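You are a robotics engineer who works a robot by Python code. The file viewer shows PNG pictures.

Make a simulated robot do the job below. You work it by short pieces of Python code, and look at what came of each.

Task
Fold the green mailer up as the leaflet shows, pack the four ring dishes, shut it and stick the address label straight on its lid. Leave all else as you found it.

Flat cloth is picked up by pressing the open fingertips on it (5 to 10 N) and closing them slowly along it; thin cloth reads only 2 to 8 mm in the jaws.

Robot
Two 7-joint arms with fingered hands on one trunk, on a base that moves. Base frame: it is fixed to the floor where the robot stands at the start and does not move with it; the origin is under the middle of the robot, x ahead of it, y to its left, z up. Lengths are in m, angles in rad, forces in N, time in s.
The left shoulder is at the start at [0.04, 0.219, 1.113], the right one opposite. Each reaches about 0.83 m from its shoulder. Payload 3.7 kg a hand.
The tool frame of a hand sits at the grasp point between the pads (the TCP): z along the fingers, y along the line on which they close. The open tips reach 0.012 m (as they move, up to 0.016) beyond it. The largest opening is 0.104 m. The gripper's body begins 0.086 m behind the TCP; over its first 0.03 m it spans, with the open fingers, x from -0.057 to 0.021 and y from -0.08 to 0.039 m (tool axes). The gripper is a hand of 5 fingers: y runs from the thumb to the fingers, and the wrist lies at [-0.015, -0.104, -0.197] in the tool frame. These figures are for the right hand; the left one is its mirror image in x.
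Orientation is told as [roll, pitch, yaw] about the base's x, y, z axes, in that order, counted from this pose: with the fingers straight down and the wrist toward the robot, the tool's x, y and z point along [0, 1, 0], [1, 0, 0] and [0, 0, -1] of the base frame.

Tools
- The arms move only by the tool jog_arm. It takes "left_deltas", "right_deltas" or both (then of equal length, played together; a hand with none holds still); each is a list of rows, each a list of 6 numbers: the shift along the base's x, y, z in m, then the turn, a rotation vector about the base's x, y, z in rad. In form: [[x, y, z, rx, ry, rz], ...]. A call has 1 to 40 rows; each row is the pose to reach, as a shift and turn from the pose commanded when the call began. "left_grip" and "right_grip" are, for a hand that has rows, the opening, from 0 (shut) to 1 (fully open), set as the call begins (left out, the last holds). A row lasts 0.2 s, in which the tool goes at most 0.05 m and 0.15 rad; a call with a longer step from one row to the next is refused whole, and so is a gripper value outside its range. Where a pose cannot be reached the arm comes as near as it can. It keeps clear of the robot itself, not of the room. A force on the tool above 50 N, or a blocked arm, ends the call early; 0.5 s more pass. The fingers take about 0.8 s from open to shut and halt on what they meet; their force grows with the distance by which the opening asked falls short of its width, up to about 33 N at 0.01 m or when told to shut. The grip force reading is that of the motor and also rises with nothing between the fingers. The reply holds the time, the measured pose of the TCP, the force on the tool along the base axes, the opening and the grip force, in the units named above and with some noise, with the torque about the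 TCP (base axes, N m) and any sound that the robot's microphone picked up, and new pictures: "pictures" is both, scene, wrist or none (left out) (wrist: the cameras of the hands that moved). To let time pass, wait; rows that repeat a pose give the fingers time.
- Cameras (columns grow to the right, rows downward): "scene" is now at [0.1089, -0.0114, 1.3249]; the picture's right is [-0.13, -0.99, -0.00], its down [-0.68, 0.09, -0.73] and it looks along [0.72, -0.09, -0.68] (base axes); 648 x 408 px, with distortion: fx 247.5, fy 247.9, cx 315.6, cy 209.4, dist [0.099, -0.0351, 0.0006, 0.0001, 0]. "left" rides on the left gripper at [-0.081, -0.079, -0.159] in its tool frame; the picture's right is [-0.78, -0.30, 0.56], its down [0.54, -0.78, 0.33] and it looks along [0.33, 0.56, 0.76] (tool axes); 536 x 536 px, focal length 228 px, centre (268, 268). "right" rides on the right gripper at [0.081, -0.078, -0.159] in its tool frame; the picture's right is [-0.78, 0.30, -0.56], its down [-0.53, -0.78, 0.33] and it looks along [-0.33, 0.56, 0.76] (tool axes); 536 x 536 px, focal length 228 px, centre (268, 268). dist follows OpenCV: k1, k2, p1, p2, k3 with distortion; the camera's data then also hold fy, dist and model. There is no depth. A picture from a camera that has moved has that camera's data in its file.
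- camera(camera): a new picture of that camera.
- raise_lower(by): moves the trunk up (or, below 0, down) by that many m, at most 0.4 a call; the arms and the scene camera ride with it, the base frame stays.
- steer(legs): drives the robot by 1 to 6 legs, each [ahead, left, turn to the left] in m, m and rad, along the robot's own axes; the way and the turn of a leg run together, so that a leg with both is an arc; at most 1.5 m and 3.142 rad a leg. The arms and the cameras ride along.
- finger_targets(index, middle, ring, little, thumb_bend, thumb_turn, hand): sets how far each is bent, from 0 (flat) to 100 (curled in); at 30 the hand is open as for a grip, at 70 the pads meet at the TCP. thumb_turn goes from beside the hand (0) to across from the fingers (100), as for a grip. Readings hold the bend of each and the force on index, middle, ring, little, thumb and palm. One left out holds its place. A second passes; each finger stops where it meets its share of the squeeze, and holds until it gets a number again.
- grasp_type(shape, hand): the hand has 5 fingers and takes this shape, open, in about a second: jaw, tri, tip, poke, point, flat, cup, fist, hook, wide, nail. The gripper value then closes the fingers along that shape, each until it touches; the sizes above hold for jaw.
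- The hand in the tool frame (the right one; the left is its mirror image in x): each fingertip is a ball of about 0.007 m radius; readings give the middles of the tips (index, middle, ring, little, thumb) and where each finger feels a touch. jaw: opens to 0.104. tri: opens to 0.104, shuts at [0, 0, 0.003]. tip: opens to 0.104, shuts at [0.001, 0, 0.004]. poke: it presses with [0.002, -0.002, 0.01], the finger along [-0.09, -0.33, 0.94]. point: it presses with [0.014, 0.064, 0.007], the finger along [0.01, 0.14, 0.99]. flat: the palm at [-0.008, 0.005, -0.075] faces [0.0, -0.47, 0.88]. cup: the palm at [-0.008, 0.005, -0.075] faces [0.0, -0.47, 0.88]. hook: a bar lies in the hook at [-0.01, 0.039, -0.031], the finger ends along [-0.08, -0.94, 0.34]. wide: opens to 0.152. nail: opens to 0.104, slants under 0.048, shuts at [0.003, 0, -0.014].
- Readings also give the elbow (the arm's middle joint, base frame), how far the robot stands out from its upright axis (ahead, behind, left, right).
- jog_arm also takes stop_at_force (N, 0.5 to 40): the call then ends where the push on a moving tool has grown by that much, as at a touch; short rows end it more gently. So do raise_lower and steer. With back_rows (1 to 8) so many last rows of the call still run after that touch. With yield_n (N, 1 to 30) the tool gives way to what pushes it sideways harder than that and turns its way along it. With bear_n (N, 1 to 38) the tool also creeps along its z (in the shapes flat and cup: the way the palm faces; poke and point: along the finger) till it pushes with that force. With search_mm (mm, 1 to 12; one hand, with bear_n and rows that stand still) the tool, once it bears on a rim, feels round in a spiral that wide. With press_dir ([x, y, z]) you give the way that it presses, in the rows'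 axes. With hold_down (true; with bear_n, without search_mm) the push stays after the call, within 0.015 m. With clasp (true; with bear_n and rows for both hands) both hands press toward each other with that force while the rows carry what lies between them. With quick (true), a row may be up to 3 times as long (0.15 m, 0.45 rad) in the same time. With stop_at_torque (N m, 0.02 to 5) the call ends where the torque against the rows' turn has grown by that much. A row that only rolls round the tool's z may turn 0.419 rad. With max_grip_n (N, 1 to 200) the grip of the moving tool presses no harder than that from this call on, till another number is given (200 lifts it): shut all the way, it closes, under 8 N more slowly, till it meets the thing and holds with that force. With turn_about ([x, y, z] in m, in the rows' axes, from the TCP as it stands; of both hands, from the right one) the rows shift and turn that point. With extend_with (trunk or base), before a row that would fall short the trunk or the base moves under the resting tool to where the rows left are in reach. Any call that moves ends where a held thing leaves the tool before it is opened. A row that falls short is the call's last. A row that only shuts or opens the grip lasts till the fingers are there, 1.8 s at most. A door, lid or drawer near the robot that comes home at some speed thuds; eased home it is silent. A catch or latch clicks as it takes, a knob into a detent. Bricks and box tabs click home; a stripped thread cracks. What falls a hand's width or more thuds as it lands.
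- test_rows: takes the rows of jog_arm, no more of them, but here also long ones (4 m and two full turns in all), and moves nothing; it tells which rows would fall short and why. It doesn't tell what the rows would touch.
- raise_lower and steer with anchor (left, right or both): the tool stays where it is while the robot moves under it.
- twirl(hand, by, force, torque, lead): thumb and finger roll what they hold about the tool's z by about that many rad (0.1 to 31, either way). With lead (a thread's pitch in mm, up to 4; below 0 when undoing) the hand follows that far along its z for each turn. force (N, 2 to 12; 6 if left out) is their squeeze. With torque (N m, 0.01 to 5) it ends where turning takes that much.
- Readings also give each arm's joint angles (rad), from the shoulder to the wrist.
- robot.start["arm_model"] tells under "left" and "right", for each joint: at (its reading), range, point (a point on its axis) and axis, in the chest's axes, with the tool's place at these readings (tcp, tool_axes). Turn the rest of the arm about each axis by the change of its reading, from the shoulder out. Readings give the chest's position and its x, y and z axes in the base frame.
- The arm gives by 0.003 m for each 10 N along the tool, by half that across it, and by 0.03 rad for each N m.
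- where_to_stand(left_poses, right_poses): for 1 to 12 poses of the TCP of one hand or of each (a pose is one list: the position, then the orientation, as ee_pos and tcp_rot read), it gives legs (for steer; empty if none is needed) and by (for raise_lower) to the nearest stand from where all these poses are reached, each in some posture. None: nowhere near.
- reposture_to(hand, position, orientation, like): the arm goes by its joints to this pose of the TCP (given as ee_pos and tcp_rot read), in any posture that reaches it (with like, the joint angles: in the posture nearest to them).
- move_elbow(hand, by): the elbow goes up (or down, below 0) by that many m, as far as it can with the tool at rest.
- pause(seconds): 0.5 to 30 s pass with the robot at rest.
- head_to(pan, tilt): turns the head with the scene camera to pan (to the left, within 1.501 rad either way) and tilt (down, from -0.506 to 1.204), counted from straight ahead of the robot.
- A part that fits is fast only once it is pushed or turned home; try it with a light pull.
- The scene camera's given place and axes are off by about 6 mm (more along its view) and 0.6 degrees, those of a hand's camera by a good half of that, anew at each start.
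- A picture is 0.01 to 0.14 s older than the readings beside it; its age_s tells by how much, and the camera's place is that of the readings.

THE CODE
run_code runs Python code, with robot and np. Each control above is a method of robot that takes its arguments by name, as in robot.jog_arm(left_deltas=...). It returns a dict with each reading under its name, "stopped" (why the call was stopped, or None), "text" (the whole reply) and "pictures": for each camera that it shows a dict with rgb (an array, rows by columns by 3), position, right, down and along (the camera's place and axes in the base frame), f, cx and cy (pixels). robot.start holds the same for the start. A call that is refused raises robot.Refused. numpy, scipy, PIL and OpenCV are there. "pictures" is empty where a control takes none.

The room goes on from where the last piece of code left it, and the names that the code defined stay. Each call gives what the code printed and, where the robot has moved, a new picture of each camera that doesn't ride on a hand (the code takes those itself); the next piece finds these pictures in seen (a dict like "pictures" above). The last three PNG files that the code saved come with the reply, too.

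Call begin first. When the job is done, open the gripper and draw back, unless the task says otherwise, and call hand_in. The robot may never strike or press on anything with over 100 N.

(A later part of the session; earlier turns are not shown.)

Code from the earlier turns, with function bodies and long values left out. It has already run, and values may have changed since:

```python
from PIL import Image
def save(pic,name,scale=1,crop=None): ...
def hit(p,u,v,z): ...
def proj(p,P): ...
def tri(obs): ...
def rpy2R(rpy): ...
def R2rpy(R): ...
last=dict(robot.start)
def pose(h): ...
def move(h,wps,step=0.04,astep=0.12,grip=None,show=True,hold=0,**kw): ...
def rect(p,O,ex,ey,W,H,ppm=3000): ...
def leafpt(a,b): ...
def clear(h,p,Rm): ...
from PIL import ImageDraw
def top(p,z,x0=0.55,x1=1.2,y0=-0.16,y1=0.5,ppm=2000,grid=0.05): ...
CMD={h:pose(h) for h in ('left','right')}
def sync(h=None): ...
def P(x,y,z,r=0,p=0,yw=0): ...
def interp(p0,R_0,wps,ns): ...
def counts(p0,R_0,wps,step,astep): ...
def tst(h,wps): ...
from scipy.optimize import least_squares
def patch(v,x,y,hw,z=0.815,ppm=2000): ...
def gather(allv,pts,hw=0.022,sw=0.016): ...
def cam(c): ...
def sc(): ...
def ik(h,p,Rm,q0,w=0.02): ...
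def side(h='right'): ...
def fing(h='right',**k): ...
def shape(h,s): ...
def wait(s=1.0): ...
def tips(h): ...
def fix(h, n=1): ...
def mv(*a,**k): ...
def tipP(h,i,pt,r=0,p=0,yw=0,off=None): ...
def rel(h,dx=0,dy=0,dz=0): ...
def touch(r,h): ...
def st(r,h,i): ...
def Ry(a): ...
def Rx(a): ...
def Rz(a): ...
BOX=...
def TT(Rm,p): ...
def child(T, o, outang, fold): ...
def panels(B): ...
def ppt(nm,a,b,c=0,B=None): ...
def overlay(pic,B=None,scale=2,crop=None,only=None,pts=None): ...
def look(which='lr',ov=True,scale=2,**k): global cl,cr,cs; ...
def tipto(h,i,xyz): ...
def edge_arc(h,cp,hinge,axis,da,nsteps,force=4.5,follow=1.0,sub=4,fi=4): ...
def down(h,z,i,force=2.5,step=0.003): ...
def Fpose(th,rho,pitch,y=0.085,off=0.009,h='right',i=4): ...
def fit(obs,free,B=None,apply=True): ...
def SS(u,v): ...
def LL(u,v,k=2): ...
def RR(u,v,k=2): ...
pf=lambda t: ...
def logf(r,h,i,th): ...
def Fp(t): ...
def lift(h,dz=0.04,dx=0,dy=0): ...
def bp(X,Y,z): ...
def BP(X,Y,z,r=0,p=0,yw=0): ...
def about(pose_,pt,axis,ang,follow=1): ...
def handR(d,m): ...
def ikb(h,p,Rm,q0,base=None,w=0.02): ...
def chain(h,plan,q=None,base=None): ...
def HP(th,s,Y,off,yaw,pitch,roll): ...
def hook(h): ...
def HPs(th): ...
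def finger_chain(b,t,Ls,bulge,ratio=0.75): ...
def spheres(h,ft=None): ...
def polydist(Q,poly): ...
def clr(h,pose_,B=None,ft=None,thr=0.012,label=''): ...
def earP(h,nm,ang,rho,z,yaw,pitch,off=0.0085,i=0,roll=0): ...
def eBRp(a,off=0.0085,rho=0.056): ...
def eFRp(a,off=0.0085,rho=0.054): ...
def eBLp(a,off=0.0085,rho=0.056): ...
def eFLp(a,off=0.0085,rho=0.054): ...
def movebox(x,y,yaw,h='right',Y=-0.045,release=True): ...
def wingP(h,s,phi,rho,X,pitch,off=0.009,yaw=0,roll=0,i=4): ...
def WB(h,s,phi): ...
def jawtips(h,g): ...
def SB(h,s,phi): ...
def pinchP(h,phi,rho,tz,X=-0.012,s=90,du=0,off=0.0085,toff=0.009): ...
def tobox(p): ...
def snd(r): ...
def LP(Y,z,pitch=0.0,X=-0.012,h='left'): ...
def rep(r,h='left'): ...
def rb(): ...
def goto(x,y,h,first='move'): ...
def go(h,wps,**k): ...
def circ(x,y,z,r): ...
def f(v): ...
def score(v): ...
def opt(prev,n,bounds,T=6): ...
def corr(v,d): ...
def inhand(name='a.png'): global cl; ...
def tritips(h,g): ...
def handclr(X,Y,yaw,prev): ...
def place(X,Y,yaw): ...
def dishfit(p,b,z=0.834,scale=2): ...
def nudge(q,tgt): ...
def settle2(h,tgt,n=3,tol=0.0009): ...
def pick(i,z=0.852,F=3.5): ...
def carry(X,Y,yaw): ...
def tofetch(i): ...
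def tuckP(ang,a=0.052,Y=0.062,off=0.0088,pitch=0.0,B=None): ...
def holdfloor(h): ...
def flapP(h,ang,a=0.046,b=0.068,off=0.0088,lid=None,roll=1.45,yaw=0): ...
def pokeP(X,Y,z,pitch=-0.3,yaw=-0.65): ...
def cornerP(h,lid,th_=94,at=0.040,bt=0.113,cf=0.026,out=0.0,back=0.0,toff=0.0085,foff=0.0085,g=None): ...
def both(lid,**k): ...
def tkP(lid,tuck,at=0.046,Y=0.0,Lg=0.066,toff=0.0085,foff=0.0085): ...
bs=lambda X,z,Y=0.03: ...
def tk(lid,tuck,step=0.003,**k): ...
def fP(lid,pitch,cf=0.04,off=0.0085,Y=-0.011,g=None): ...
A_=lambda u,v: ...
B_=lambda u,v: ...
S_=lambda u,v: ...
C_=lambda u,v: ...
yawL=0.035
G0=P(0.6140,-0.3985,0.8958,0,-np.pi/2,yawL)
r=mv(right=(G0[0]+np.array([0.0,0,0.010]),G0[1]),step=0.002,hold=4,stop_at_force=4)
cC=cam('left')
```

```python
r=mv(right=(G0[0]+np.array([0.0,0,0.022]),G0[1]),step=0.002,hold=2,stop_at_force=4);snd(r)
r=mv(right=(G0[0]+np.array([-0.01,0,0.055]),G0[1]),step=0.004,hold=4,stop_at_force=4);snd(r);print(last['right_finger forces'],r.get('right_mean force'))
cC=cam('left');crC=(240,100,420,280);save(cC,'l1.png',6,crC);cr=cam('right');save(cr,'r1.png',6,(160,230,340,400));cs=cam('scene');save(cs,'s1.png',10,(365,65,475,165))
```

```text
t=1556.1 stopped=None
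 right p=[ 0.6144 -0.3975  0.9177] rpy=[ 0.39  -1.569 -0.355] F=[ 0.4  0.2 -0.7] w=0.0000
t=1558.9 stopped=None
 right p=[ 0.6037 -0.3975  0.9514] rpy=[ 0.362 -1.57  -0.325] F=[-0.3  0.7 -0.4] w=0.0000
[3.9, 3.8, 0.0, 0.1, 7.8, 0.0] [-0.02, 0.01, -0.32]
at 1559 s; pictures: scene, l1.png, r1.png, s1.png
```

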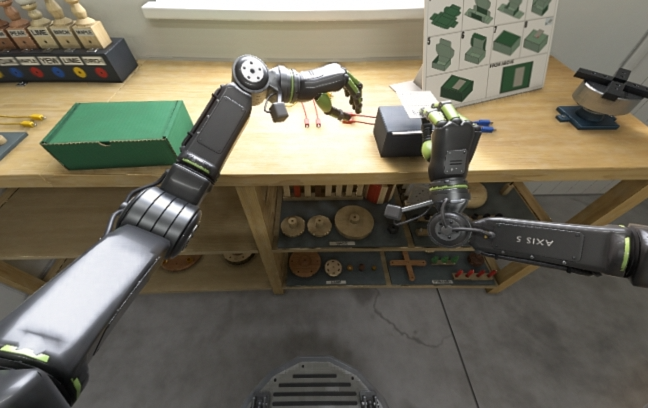

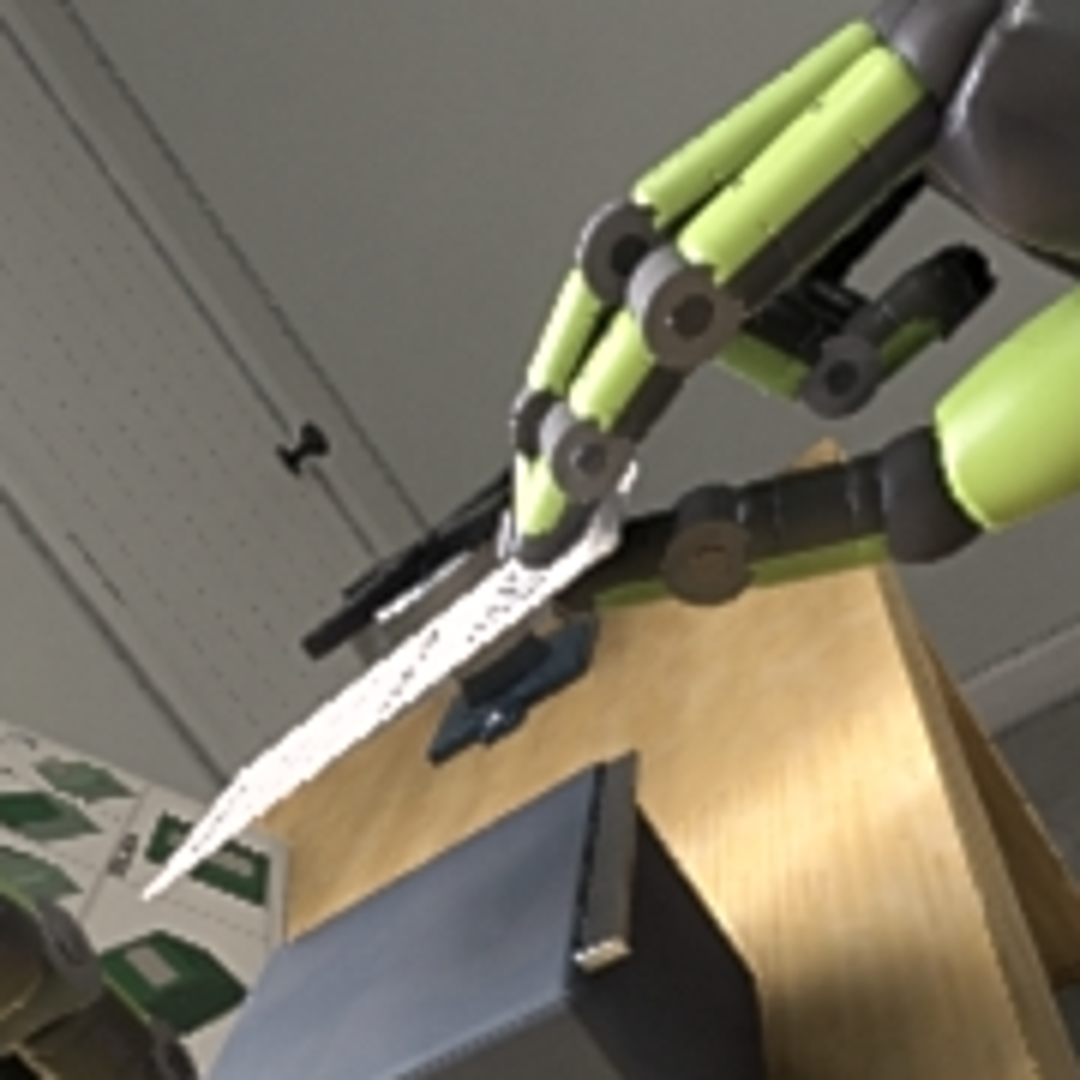

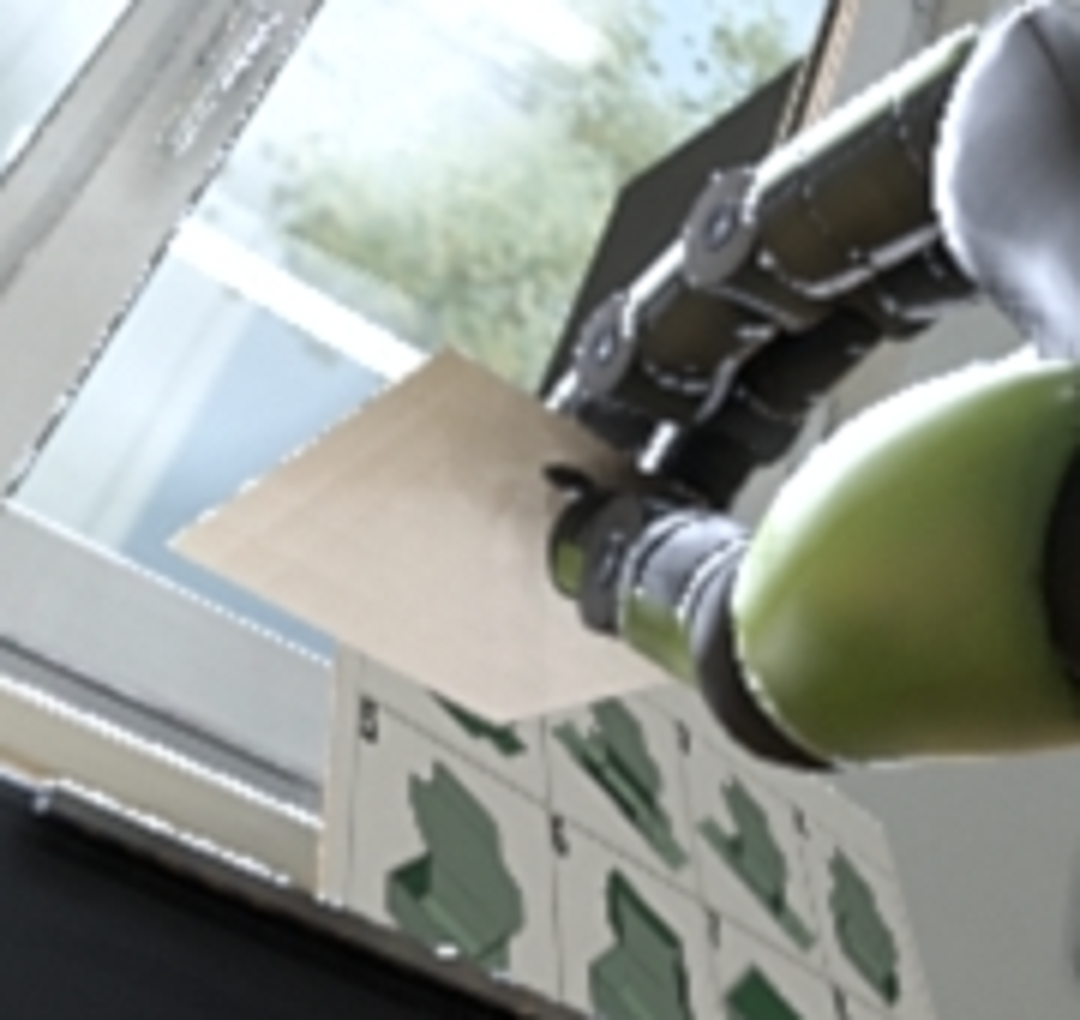

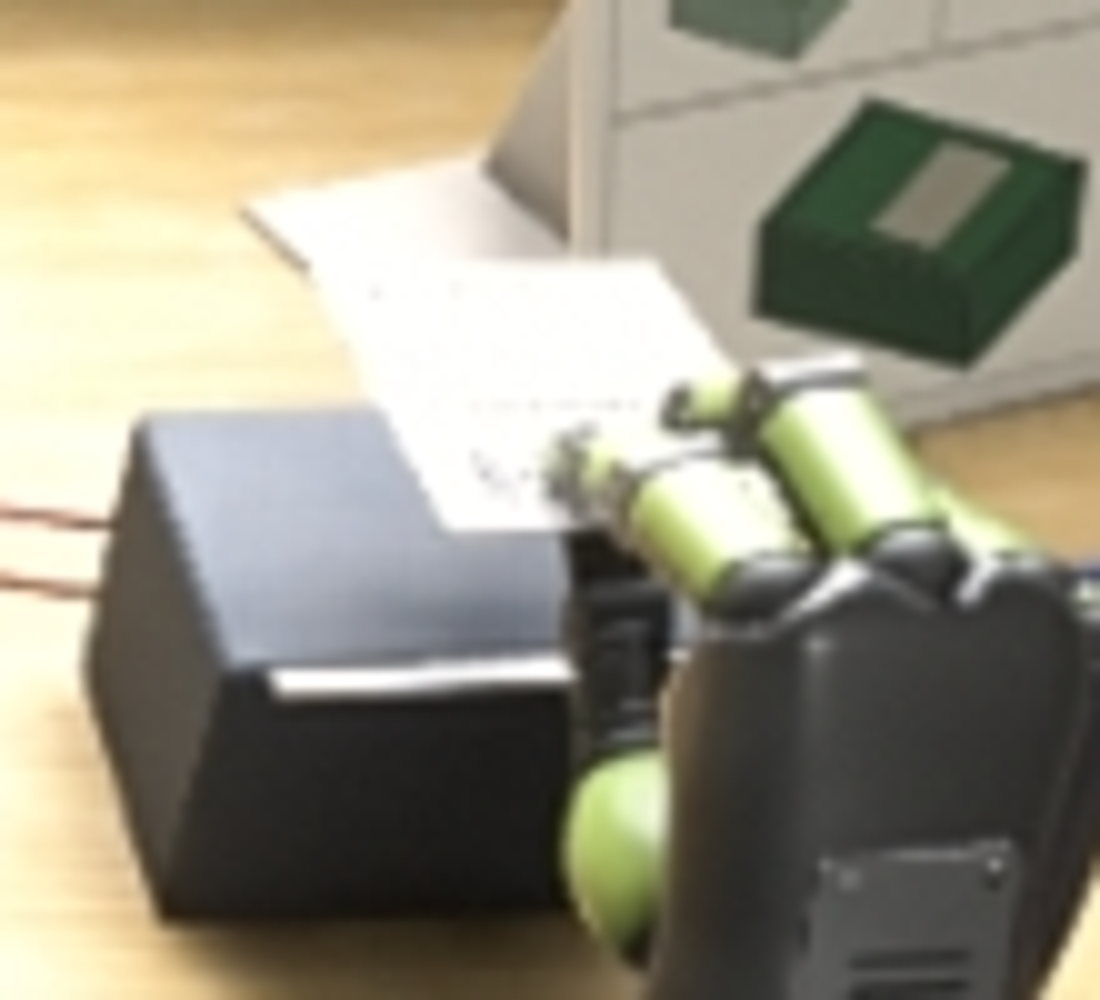

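```python
R_=lambda u,v:(cr,160+u/6-0.5,230+v/6-0.5);S_=lambda u,v:(cs,365+u/10-0.5,65+v/10-0.5)
p_,R0=pose('right')
for nm,o in (('NL',[R_(447,347),C_(620,540),S_(445,530)]),('FL',[R_(168,543),C_(143,900)]),('FR',[R_(510,724),C_(243,770),S_(655,260)])):
    X,e=tri(o);print(nm,np.round(X,4),e,'tool',np.round(R0.T@(X-p_),4))
from scipy.spatial.transform import Rotation as Rot_
LW,LLn=0.076,0.114
def lab_pts(x,W=None,L=None):
    W=W or LW;L=L or LLn
    Rl=Rot_.from_rotvec(x[3:6]).as_matrix()
    return np.array([x[:3]+Rl@np.array(c) for c in ((W/2,0,0),(-W/2,0,0),(-W/2,0,L),(W/2,0,L))])  # NL,NR,FR,FL in tool frame
obsL=[(0,R_(447,347)),(3,R_(168,543)),(2,R_(510,724)),(0,C_(620,540)),(1,C_(635,462)),(2,C_(243,770)),(3,C_(143,900)),(0,S_(445,530)),(2,S_(655,260))]
def resL(x):
    Q=lab_pts(x,x[6],x[7])@R0.T+p_
    return np.concatenate([proj(o[0],Q[i])[0]-np.array(o[1:]) for i,o in obsL]+[[(x[6]-0.076)*500,(x[7]-0.114)*300]])
s=least_squares(resL,[0,0,-0.009,0.1,0,0,0.076,0.114]);print(np.round(s.x,4),np.round(s.fun,1));XL=s.x.copy()
print(np.round(lab_pts(XL,XL[6],XL[7]),4))
```

```text
NL [ 0.5942 -0.3588  0.9519] [0.0008, 0.0004, 0.001] tool [ 0.039   0.0005 -0.008 ]
FL [ 0.7077 -0.3574  0.9456] [0.0007, 0.0007] tool [ 0.0362 -0.0057  0.1054]
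FR [ 0.7089 -0.4332  0.9446] [0.0017, 0.0008, 0.0011] tool [-0.0396 -0.0068  0.1038]
[ 0.     -0.     -0.0085  0.0532 -0.016   0.0122  0.0764  0.1131] [-0.1 -0.  -0.6  0.2 -1.1  0.2 -0.5  0.3  0.5 -0.3  0.2 -0.6 -0.1 -0.6  0.9  0.2  0.7 -0.3  0.2 -0.3]
[[ 0.0382  0.0004 -0.0078]
 [-0.0381 -0.0005 -0.0091]
 [-0.0399 -0.0065  0.1039]
 [ 0.0364 -0.0056  0.1051]]
at 1559 s; pictures: none, as the robot has not moved
```

```python
BOX['lid']=89.7;BOX['tuck']=88
LW,LLn=0.0762,0.1135
YL=-0.019
def lidz(X): 
    return ppt('lid',0.0751-X,0,-0.0013)[2]
def placeP(theta,h=0.0,dX=0.0,dY=0.0,dyaw=0.0,x=None):
    x=XL if x is None else x
    # label frame: x to the left, y up (normal), z towards far end
    Rl=Rz(BOX['yaw']+dyaw)@rpy2R([0,-np.pi/2+theta,0])
    far=bp(LLn/2+dX,YL+dY,lidz(LLn/2)+h)
    near=far-Rl[:,2]*LLn
    Rt=Rl@Rot_.from_rotvec(x[3:6]).as_matrix().T
    return (near-Rt@x[:3],Rt)
ftR=np.array(last['right_fingertips'])
for th in (0.24,0.28,0.32):
    q=placeP(th);print(th,np.round(tobox(q[0]),4),np.round(R2rpy(q[1]),3));clr('right',q,BOX,ftR,thr=0.015)
def asif(q,stand):
    c=rb();Rr=Rz(c[2]-stand[2]);return (Rr@(q[0]-np.array([stand[0],stand[1],0]))+np.array([c[0],c[1],0]),Rr@q[1])
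qR=placeP(0.3);qRb=(qR[0]+np.array([-0.06,0,0.0]),qR[1])
qL=BP(0.05,YL,0.905,0,-0.3,-0.5)
for stand in ((0.13,0.33,0.09),(0.12,0.38,0.09),(0.15,0.28,0.09)):
    print(stand);tst('right',[asif(qR,stand),asif(qRb,stand)]);tst('left',[asif(BP(0.0,0.1,1.0,0,-0.3,-0.5),stand),asif(qL,stand)])
```

```text
0.24 [ 0.0313 -0.0228  0.7935] [-0.096 -1.384  0.182]
 ['base-mid3 15', 'table-wrist -282']
0.28 [ 0.0272 -0.0228  0.7946] [-0.08  -1.344  0.166]
 ['base-mid3 13', 'base-idx3 14', 'table-wrist -284']
0.32 [ 0.0232 -0.0228  0.7959] [-0.069 -1.304  0.156]
 ['base-mid3 12', 'base-idx3 13', 'table-wrist -284']
(0.13, 0.33, 0.09)
right hand would fall short: row 6, 7, 8, 9, 10, 11 (row 6: joint 6 at its end (1 is at the shoulder); short by 0.011 m and 0.087 rad; the last pose is in reach with the trunk moved by -0.25 m; with extend_with the robot looks for a place from which the rows are in reach)
left hand would fall short: row 9, 10, 11, 12, 13, 14 (row 9: the arm would meet the robot's body; short by 0.007 m and 0.07 rad; another posture of the arm reaches the last pose; with extend_with the robot looks for a place from which the rows are in reach)
(0.12, 0.38, 0.09)
right hand would fall short: row 6, 7, 8, 9, 10, 11 (row 6: joint 6, 7 at its end (1 is at the shoulder); short by 0.01 m and 0.087 rad; the last pose is in reach with the trunk moved by -0.25 m; with extend_with the robot looks for a place from which the rows are in reach)
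left hand would fall short: row 10, 11, 12, 13, 14 (row 10: the arm would meet the robot's body; short by 0.014 m and 0.175 rad; the last pose is in reach with the trunk moved by -0.1 m; with extend_with the robot looks for a place from which the rows are in reach)
(0.15, 0.28, 0.09)
right hand would fall short: row 6, 7, 8, 9, 10, 11 (row 6: joint 6 at its end (1 is at the shoulder); short by 0.011 m and 0.07 rad; the last pose is in reach with the trunk moved by -0.25 m; with extend_with the robot looks for a place from which the rows are in reach)
left hand would fall short: row 10, 12, 13, 14 (row 10: the arm would meet the robot's body; short by 0.009 m and 0.07 rad; another posture of the arm reaches the last pose; with extend_with the robot looks for a place from which the rows are in reach)
at 1559 s; pictures: scene
```

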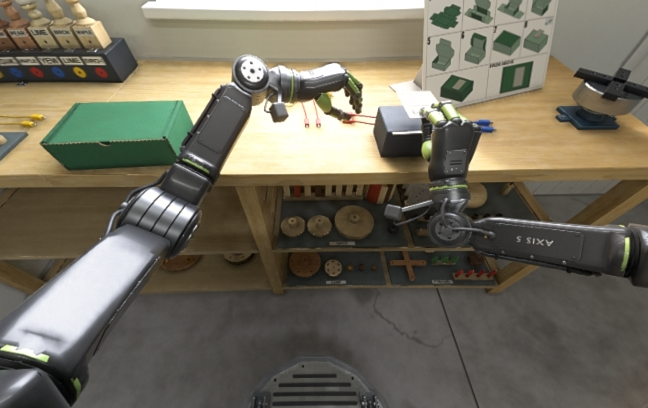

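```python
R0=np.array([[0,1,0],[1,0,0],[0,0,-1.]])
print(np.round(pose('right')[1],3),np.round(CMD['right'][1],3))
for th in (0.24,0.28,0.32):
    q=placeP(th);print(th,np.round(tobox(q[0]),4),np.round(R2rpy(q[1]),3));clr('right',q,BOX,ftR,thr=0.015)
qR=placeP(0.3);qRb=(qR[0]+np.array([-0.06,0,0.0]),qR[1])
qL=BP(0.05,YL,0.905,0,-0.3,-0.5)
for stand in ((0.13,0.33,0.09),(0.12,0.38,0.09),(0.15,0.28,0.09)):
    print(stand);tst('right',[asif(qR,stand),asif(qRb,stand)]);tst('left',[asif(BP(0.0,0.1,1.0,0,-0.3,-0.5),stand),asif(qL,stand)])
```

```text
[[-0.037  0.001  0.999]
 [ 0.999 -0.     0.037]
 [ 0.     1.    -0.001]] [[-0.035  0.     0.999]
 [ 0.999  0.     0.035]
 [ 0.     1.    -0.   ]]
0.24 [-0.0452 -0.0189  0.9208] [-0.046 -1.384  0.157]
 ['F-th2 -1', 'F-th3 5', 'F-th1 11', 'lid-th2 2', 'lid-th3 3', 'tuck-th2 2', 'tuck-th3 4']
0.28 [-0.0441 -0.0189  0.9249] [-0.035 -1.344  0.146]
 ['F-th2 5', 'F-th3 9', 'F-th1 14', 'lid-th2 7', 'lid-th3 8', 'tuck-th2 8', 'tuck-th3 9']
0.32 [-0.0428 -0.0189  0.9289] [-0.027 -1.304  0.139]
 ['F-th2 10', 'F-th3 13', 'lid-th2 12', 'lid-th3 13', 'tuck-th2 13', 'tuck-th3 14']
(0.13, 0.33, 0.09)
every row is in reach
every row is in reach
(0.12, 0.38, 0.09)
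every row is in reach
every row is in reach
(0.15, 0.28, 0.09)
every row is in reach
every row is in reach
at 1559 s; pictures: scene
```

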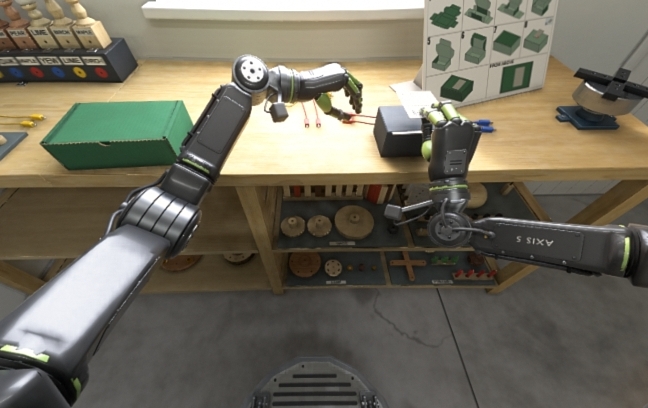

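```python
go('left',[P(0.62,-0.15,1.0,0,-0.5,-1.2),P(0.58,-0.04,1.04,0,-0.4,-1.1)],step=0.025,astep=0.08)
go('right',[P(0.53,-0.33,0.985,0,-1.35,0.0)],step=0.012,astep=0.04,hold=2)
print(last['left_joint angles'],last['right_joint angles'],last['right_finger forces'])
goto(0.05,0.32,0.0)
goto(0.125,0.33,0.09,first='turn')
print(pose('left')[0],pose('right')[0],last['right_finger forces'])
look('lrs',True)
```

```text
t=1562.2 stopped=None
 left p=[ 0.5788 -0.0406  1.0388] rpy=[ 0.    -0.405 -1.099] F=[ 0.  -0.2 -0.4] w=0.0109
t=1564.5 stopped=None
 right p=[ 0.5303 -0.3275  0.9857] rpy=[-0.004 -1.348  0.006] F=[ 0.6 -0.8  0. ] w=0.0000
[1.265, 0.658, -0.543, 1.599, 1.618, -1.386, -0.29] [1.325, 0.925, -1.763, 2.416, -0.82, -1.585, 1.717] [4.0, 3.8, 0.0, 0.0, 7.8, 0.0]
[ 0.0478  0.3285 -0.006 ] None
[0.129  0.3359 0.095 ] None
[0.6444 0.5122 1.0374] [0.6222 0.2224 0.986 ] [4.0, 3.6, 0.2, 0.0, 7.8, 0.0]
at 1570 s; pictures: scene, l1.png, r1.png, s1.png
```

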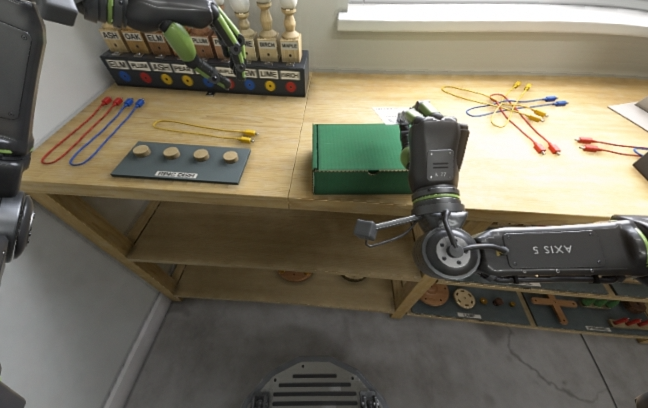

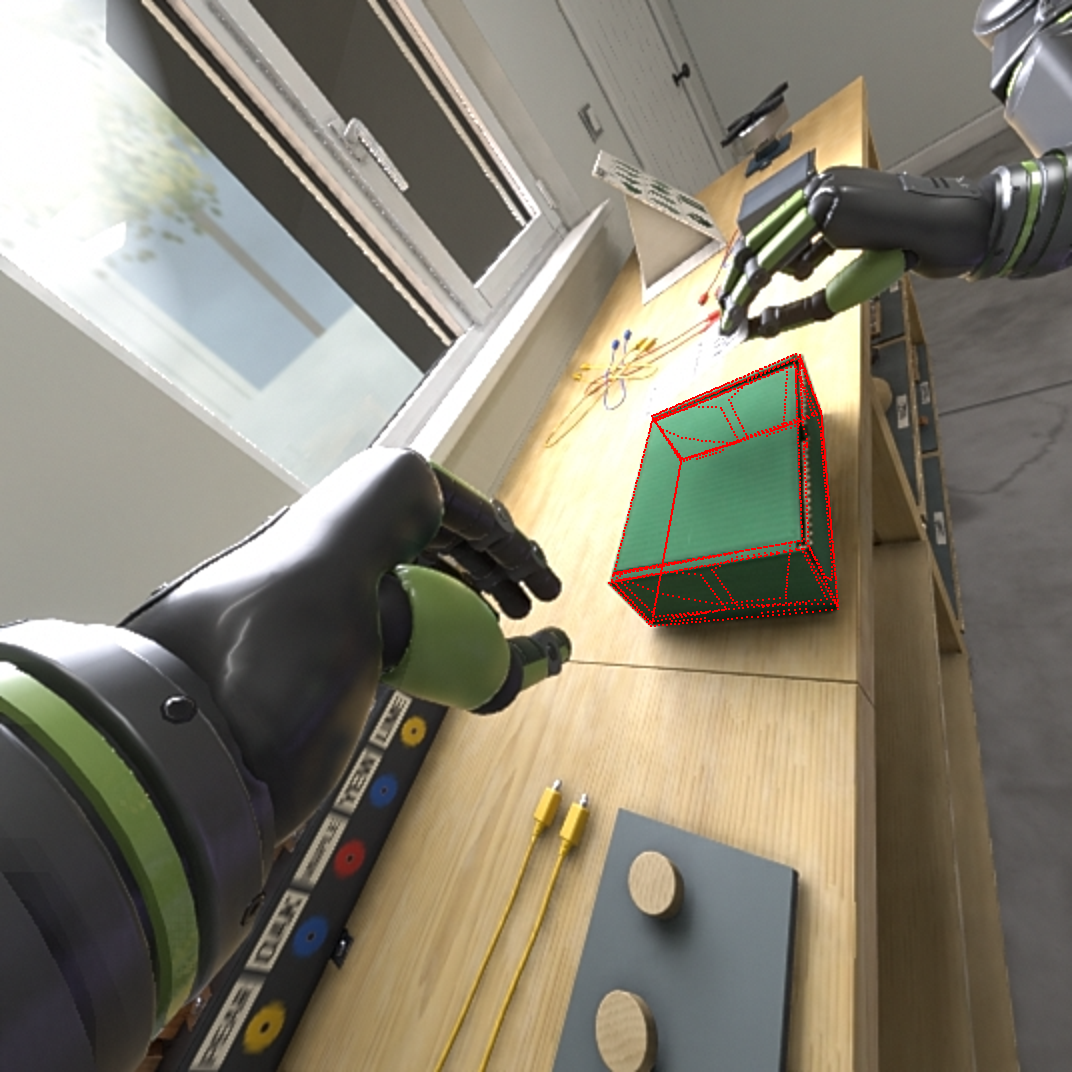

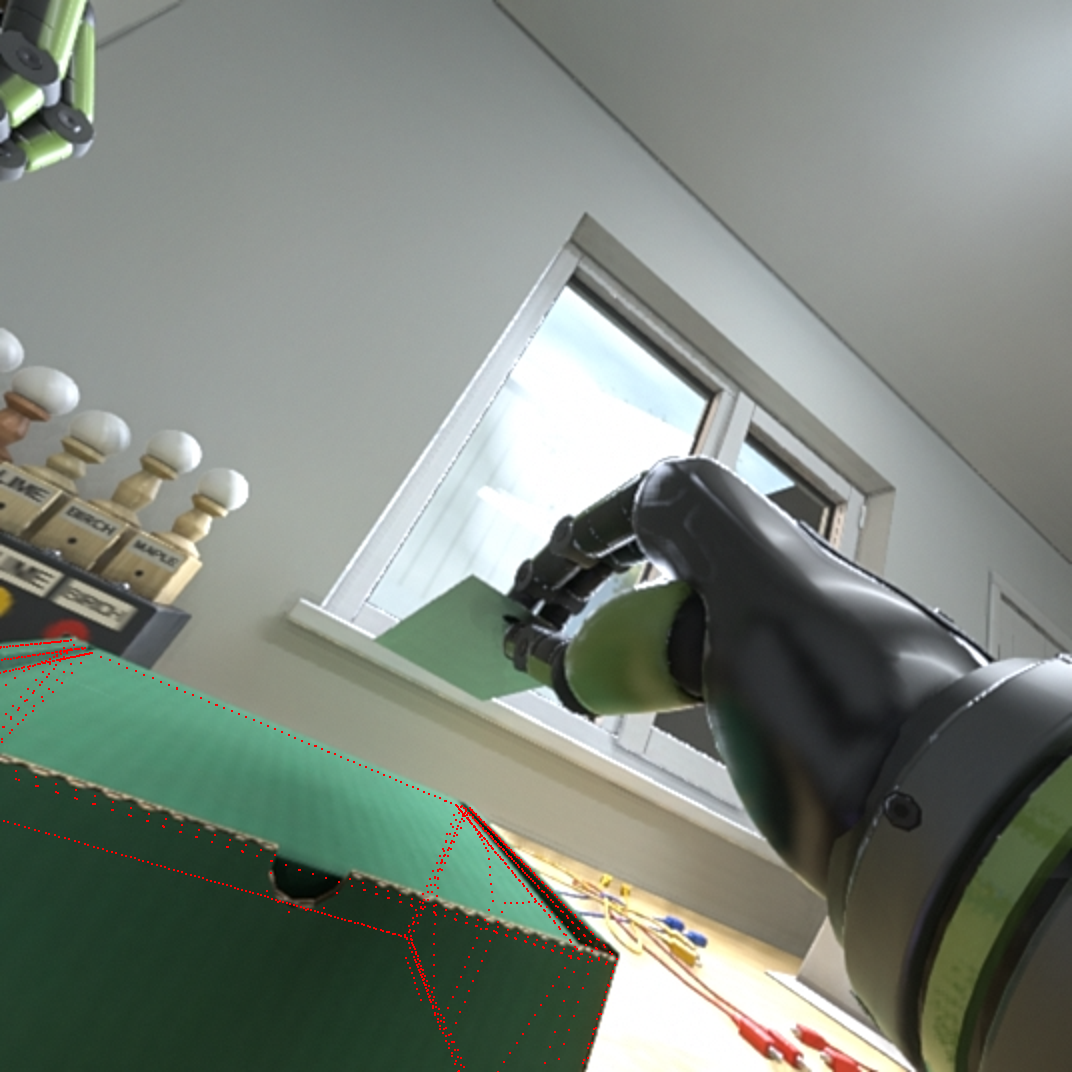

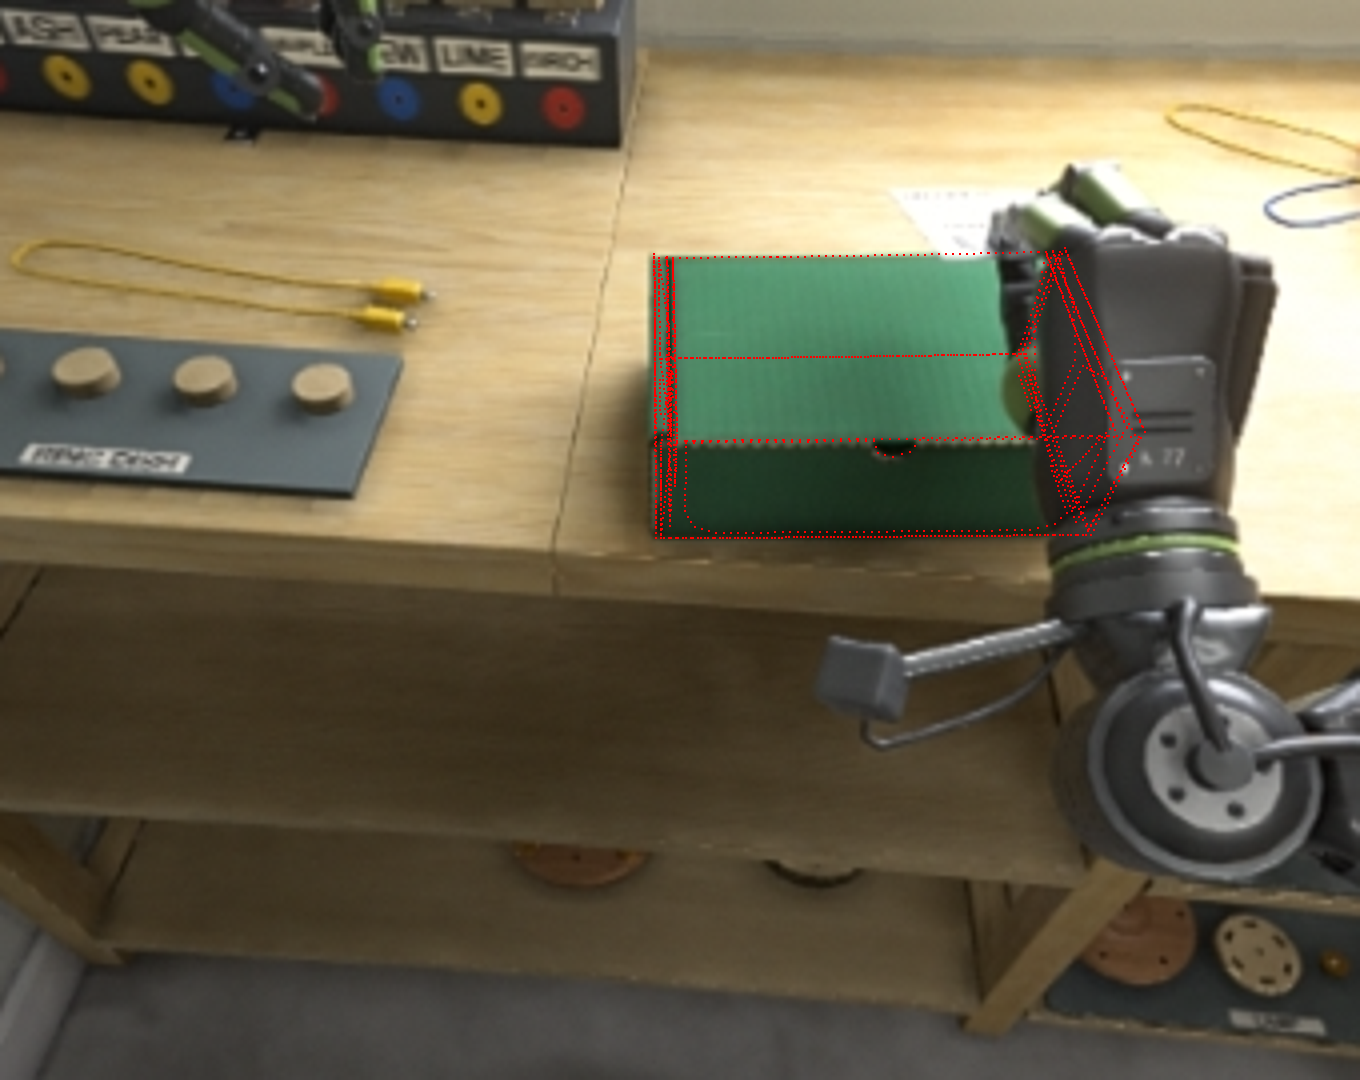

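```python
shape('left','poke');wait(1.0)
TH=0.29
go('right',[placeP(TH,0.04),placeP(TH,0.012)],step=0.006,astep=0.03,hold=2)
print(settle2('right',placeP(TH,0.012)))
vL=BP(0.05,0.10,0.96,0,0.0,-1.15)
tst('left',[vL])
go('left',[vL],step=0.02,astep=0.08,hold=3)
print(last['left_joint angles'],last['right_joint angles'])
def labov(pic,scale=2,crop=None,name='l1.png',tgt=True,held=True,box=True):
    a=overlay(pic,scale=scale,crop=crop,only=['lid','aL','aR','F'] if box else []) if crop else overlay(pic,scale=scale,only=['lid','aL','aR','F'] if box else [])
    im=Image.fromarray(np.asarray(a).astype(np.uint8));d=ImageDraw.Draw(im);c0=crop or (0,0)
    def dr(Q,col):
        for i in range(4):
            for t in np.linspace(0,1,25):
                u,v=proj(pic,Q[i]*(1-t)+Q[(i+1)%4]*t)[0];u=(u-c0[0]+0.5)*scale;v=(v-c0[1]+0.5)*scale;d.ellipse([u-1,v-1,u+1,v+1],fill=col)
    pp,RR_=pose('right')
    if held: dr(lab_pts(XL)@RR_.T+pp,(0,0,255))
    if tgt: dr(np.array([bp(X,YL+Y,lidz(X)) for X,Y in ((-LLn/2,LW/2),(-LLn/2,-LW/2),(LLn/2,-LW/2),(LLn/2,LW/2))]),(255,0,255))
    im.save(name)
cl=cam('left');labov(cl,4,(230,90,530,390));cr=cam('right');labov(cr,4,(20,240,340,480),'r1.png');cs=cam('scene');labov(cs,8,(300,100,450,210),'s1.png')
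```

```text
left poke [[-0.0017, 0.0051, 0.0044], [0.0088, -0.0025, -0.0451], [0.0247, -0.0058, -0.0497], [0.0378, -0.009, -0.0553], [-0.0107, -0.0004, -0.0374]] [67.0, 92.0, 92.0, 92.0, 100.0, 93.0]
t=1575.1 stopped=None
 right p=[0.64   0.2437 0.9377] rpy=[-0.041 -1.33   0.152] F=[-0.2  0.  -1.1] w=0.0001
[-0.      0.0001  0.0004]
every row is in reach
t=1578.1 stopped=None
 left p=[0.7216 0.3696 0.9591] rpy=[ 0.     0.    -1.054] F=[-0.1  0.2 -1.1] w=0.0001
[1.52, 0.126, -0.895, 0.983, 1.365, -1.48, -0.372] [1.253, 0.826, -1.808, 2.279, -0.892, -1.588, 1.775]
at 1578 s; pictures: scene, l1.png, r1.png, s1.png
```

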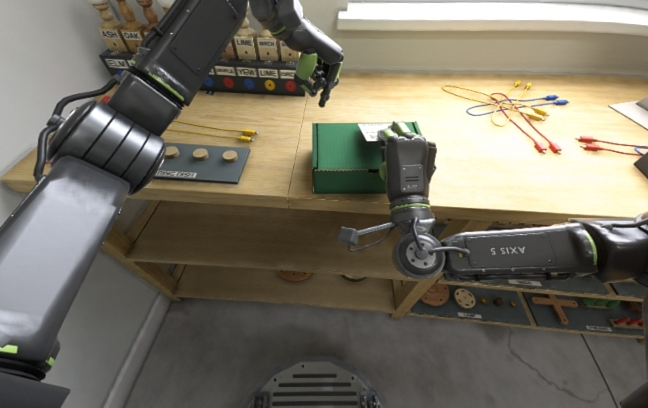

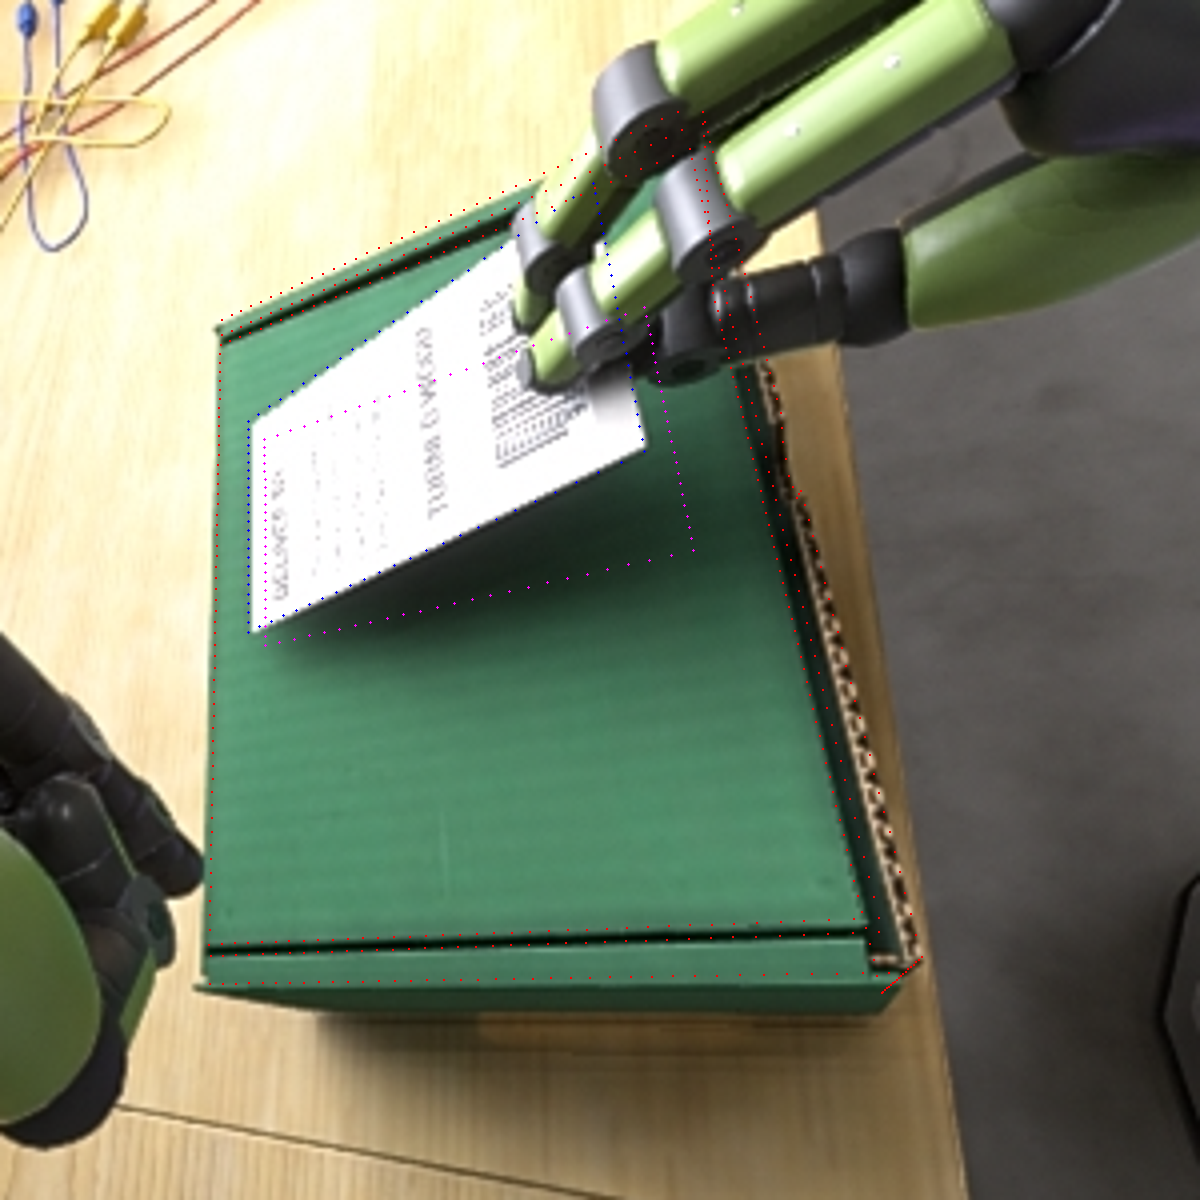

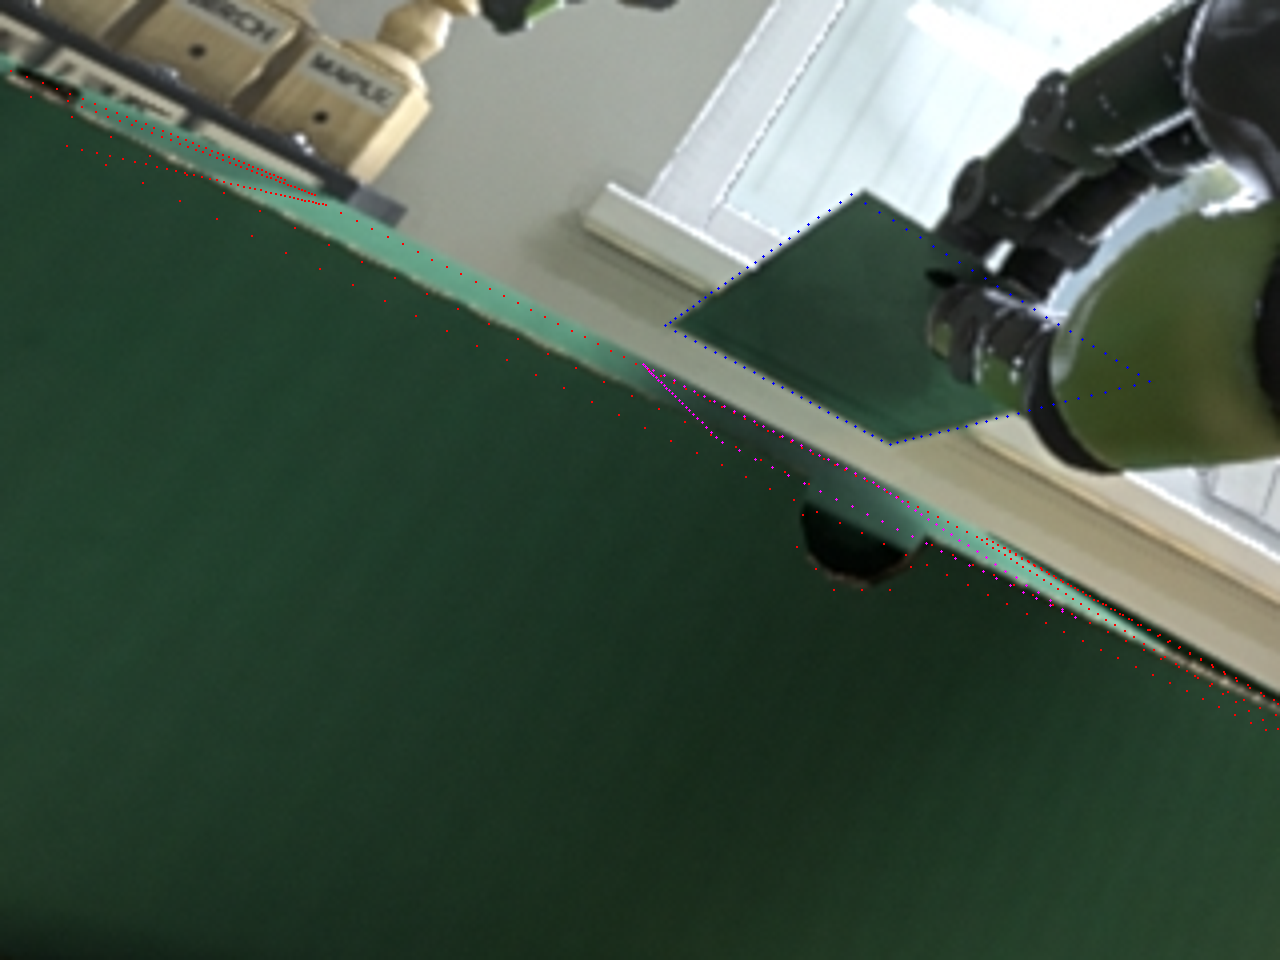

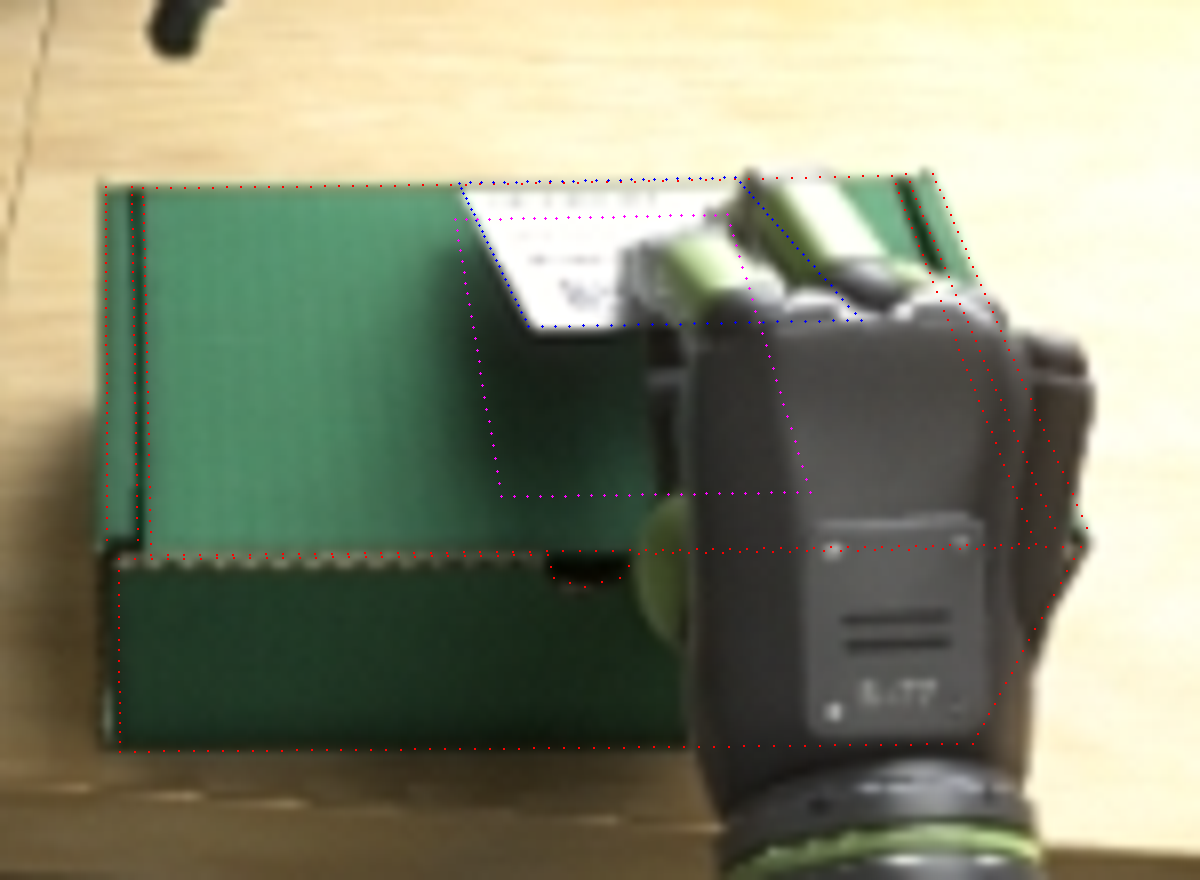

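```python
L4=lambda u,v:(cl,230+u/4-0.5,90+v/4-0.5)
print('lid',[np.round(tobox(hit(*L4(u,v),z)),4) for u,v,z in ((207,944,0.8955),(221,343,0.8955),(868,929,0.8925),(735,362,0.8925),(500,215+12,0.8935))])
pp,RR_=pose('right');Q=lab_pts(XL)@RR_.T+pp
print('lab model',np.round([tobox(q) for q in Q],4).tolist())
print('lab seen',[np.round(tobox(hit(*L4(u,v),Q[i][2])),4).tolist() for i,u,v in ((0,648,447),(2,252,427),(3,251,633))])
r=mv(right=placeP(TH,0.004,dY=0.0005),step=0.002,astep=0.02,hold=2);print(settle2('right',placeP(TH,0.004,dY=0.0005)))
pp,RR_=pose('right');Q=lab_pts(XL)@RR_.T+pp
print('lab model',np.round([tobox(q) for q in Q],4).tolist(),lidz(0.057))
cl=cam('left');labov(cl,4,(230,90,530,390));cr=cam('right');labov(cr,8,(160,270,300,380),'r1.png',tgt=False,held=False,box=False)
```

```text
lid [array([0.0753, 0.1072, 0.8955]), array([ 0.0743, -0.1071,  0.8955]), array([-0.0726,  0.1094,  0.8925]), array([-0.0734, -0.0308,  0.8925]), array([-0.0236, -0.1066,  0.8935])]
lab model [[-0.0519, 0.0195, 0.9398], [-0.0518, -0.0567, 0.9398], [0.0568, -0.0566, 0.9069], [0.0567, 0.0196, 0.9068]]
lab seen [[-0.0526, 0.0186, 0.9398], [0.0555, -0.0538, 0.9069], [0.0557, 0.0202, 0.9068]]
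t=1579.6 stopped=None
 right p=[0.6391 0.2431 0.9299] rpy=[-0.035 -1.329  0.148] F=[0.  0.1 1. ] w=0.0001
[-0.0004 -0.0006 -0.0006]
lab model [[-0.0516, 0.0202, 0.9325], [-0.0515, -0.056, 0.9325], [0.0571, -0.0559, 0.8996], [0.057, 0.0203, 0.8995]] 0.8953956418118443
at 1583 s; pictures: scene, l1.png, r1.png
```

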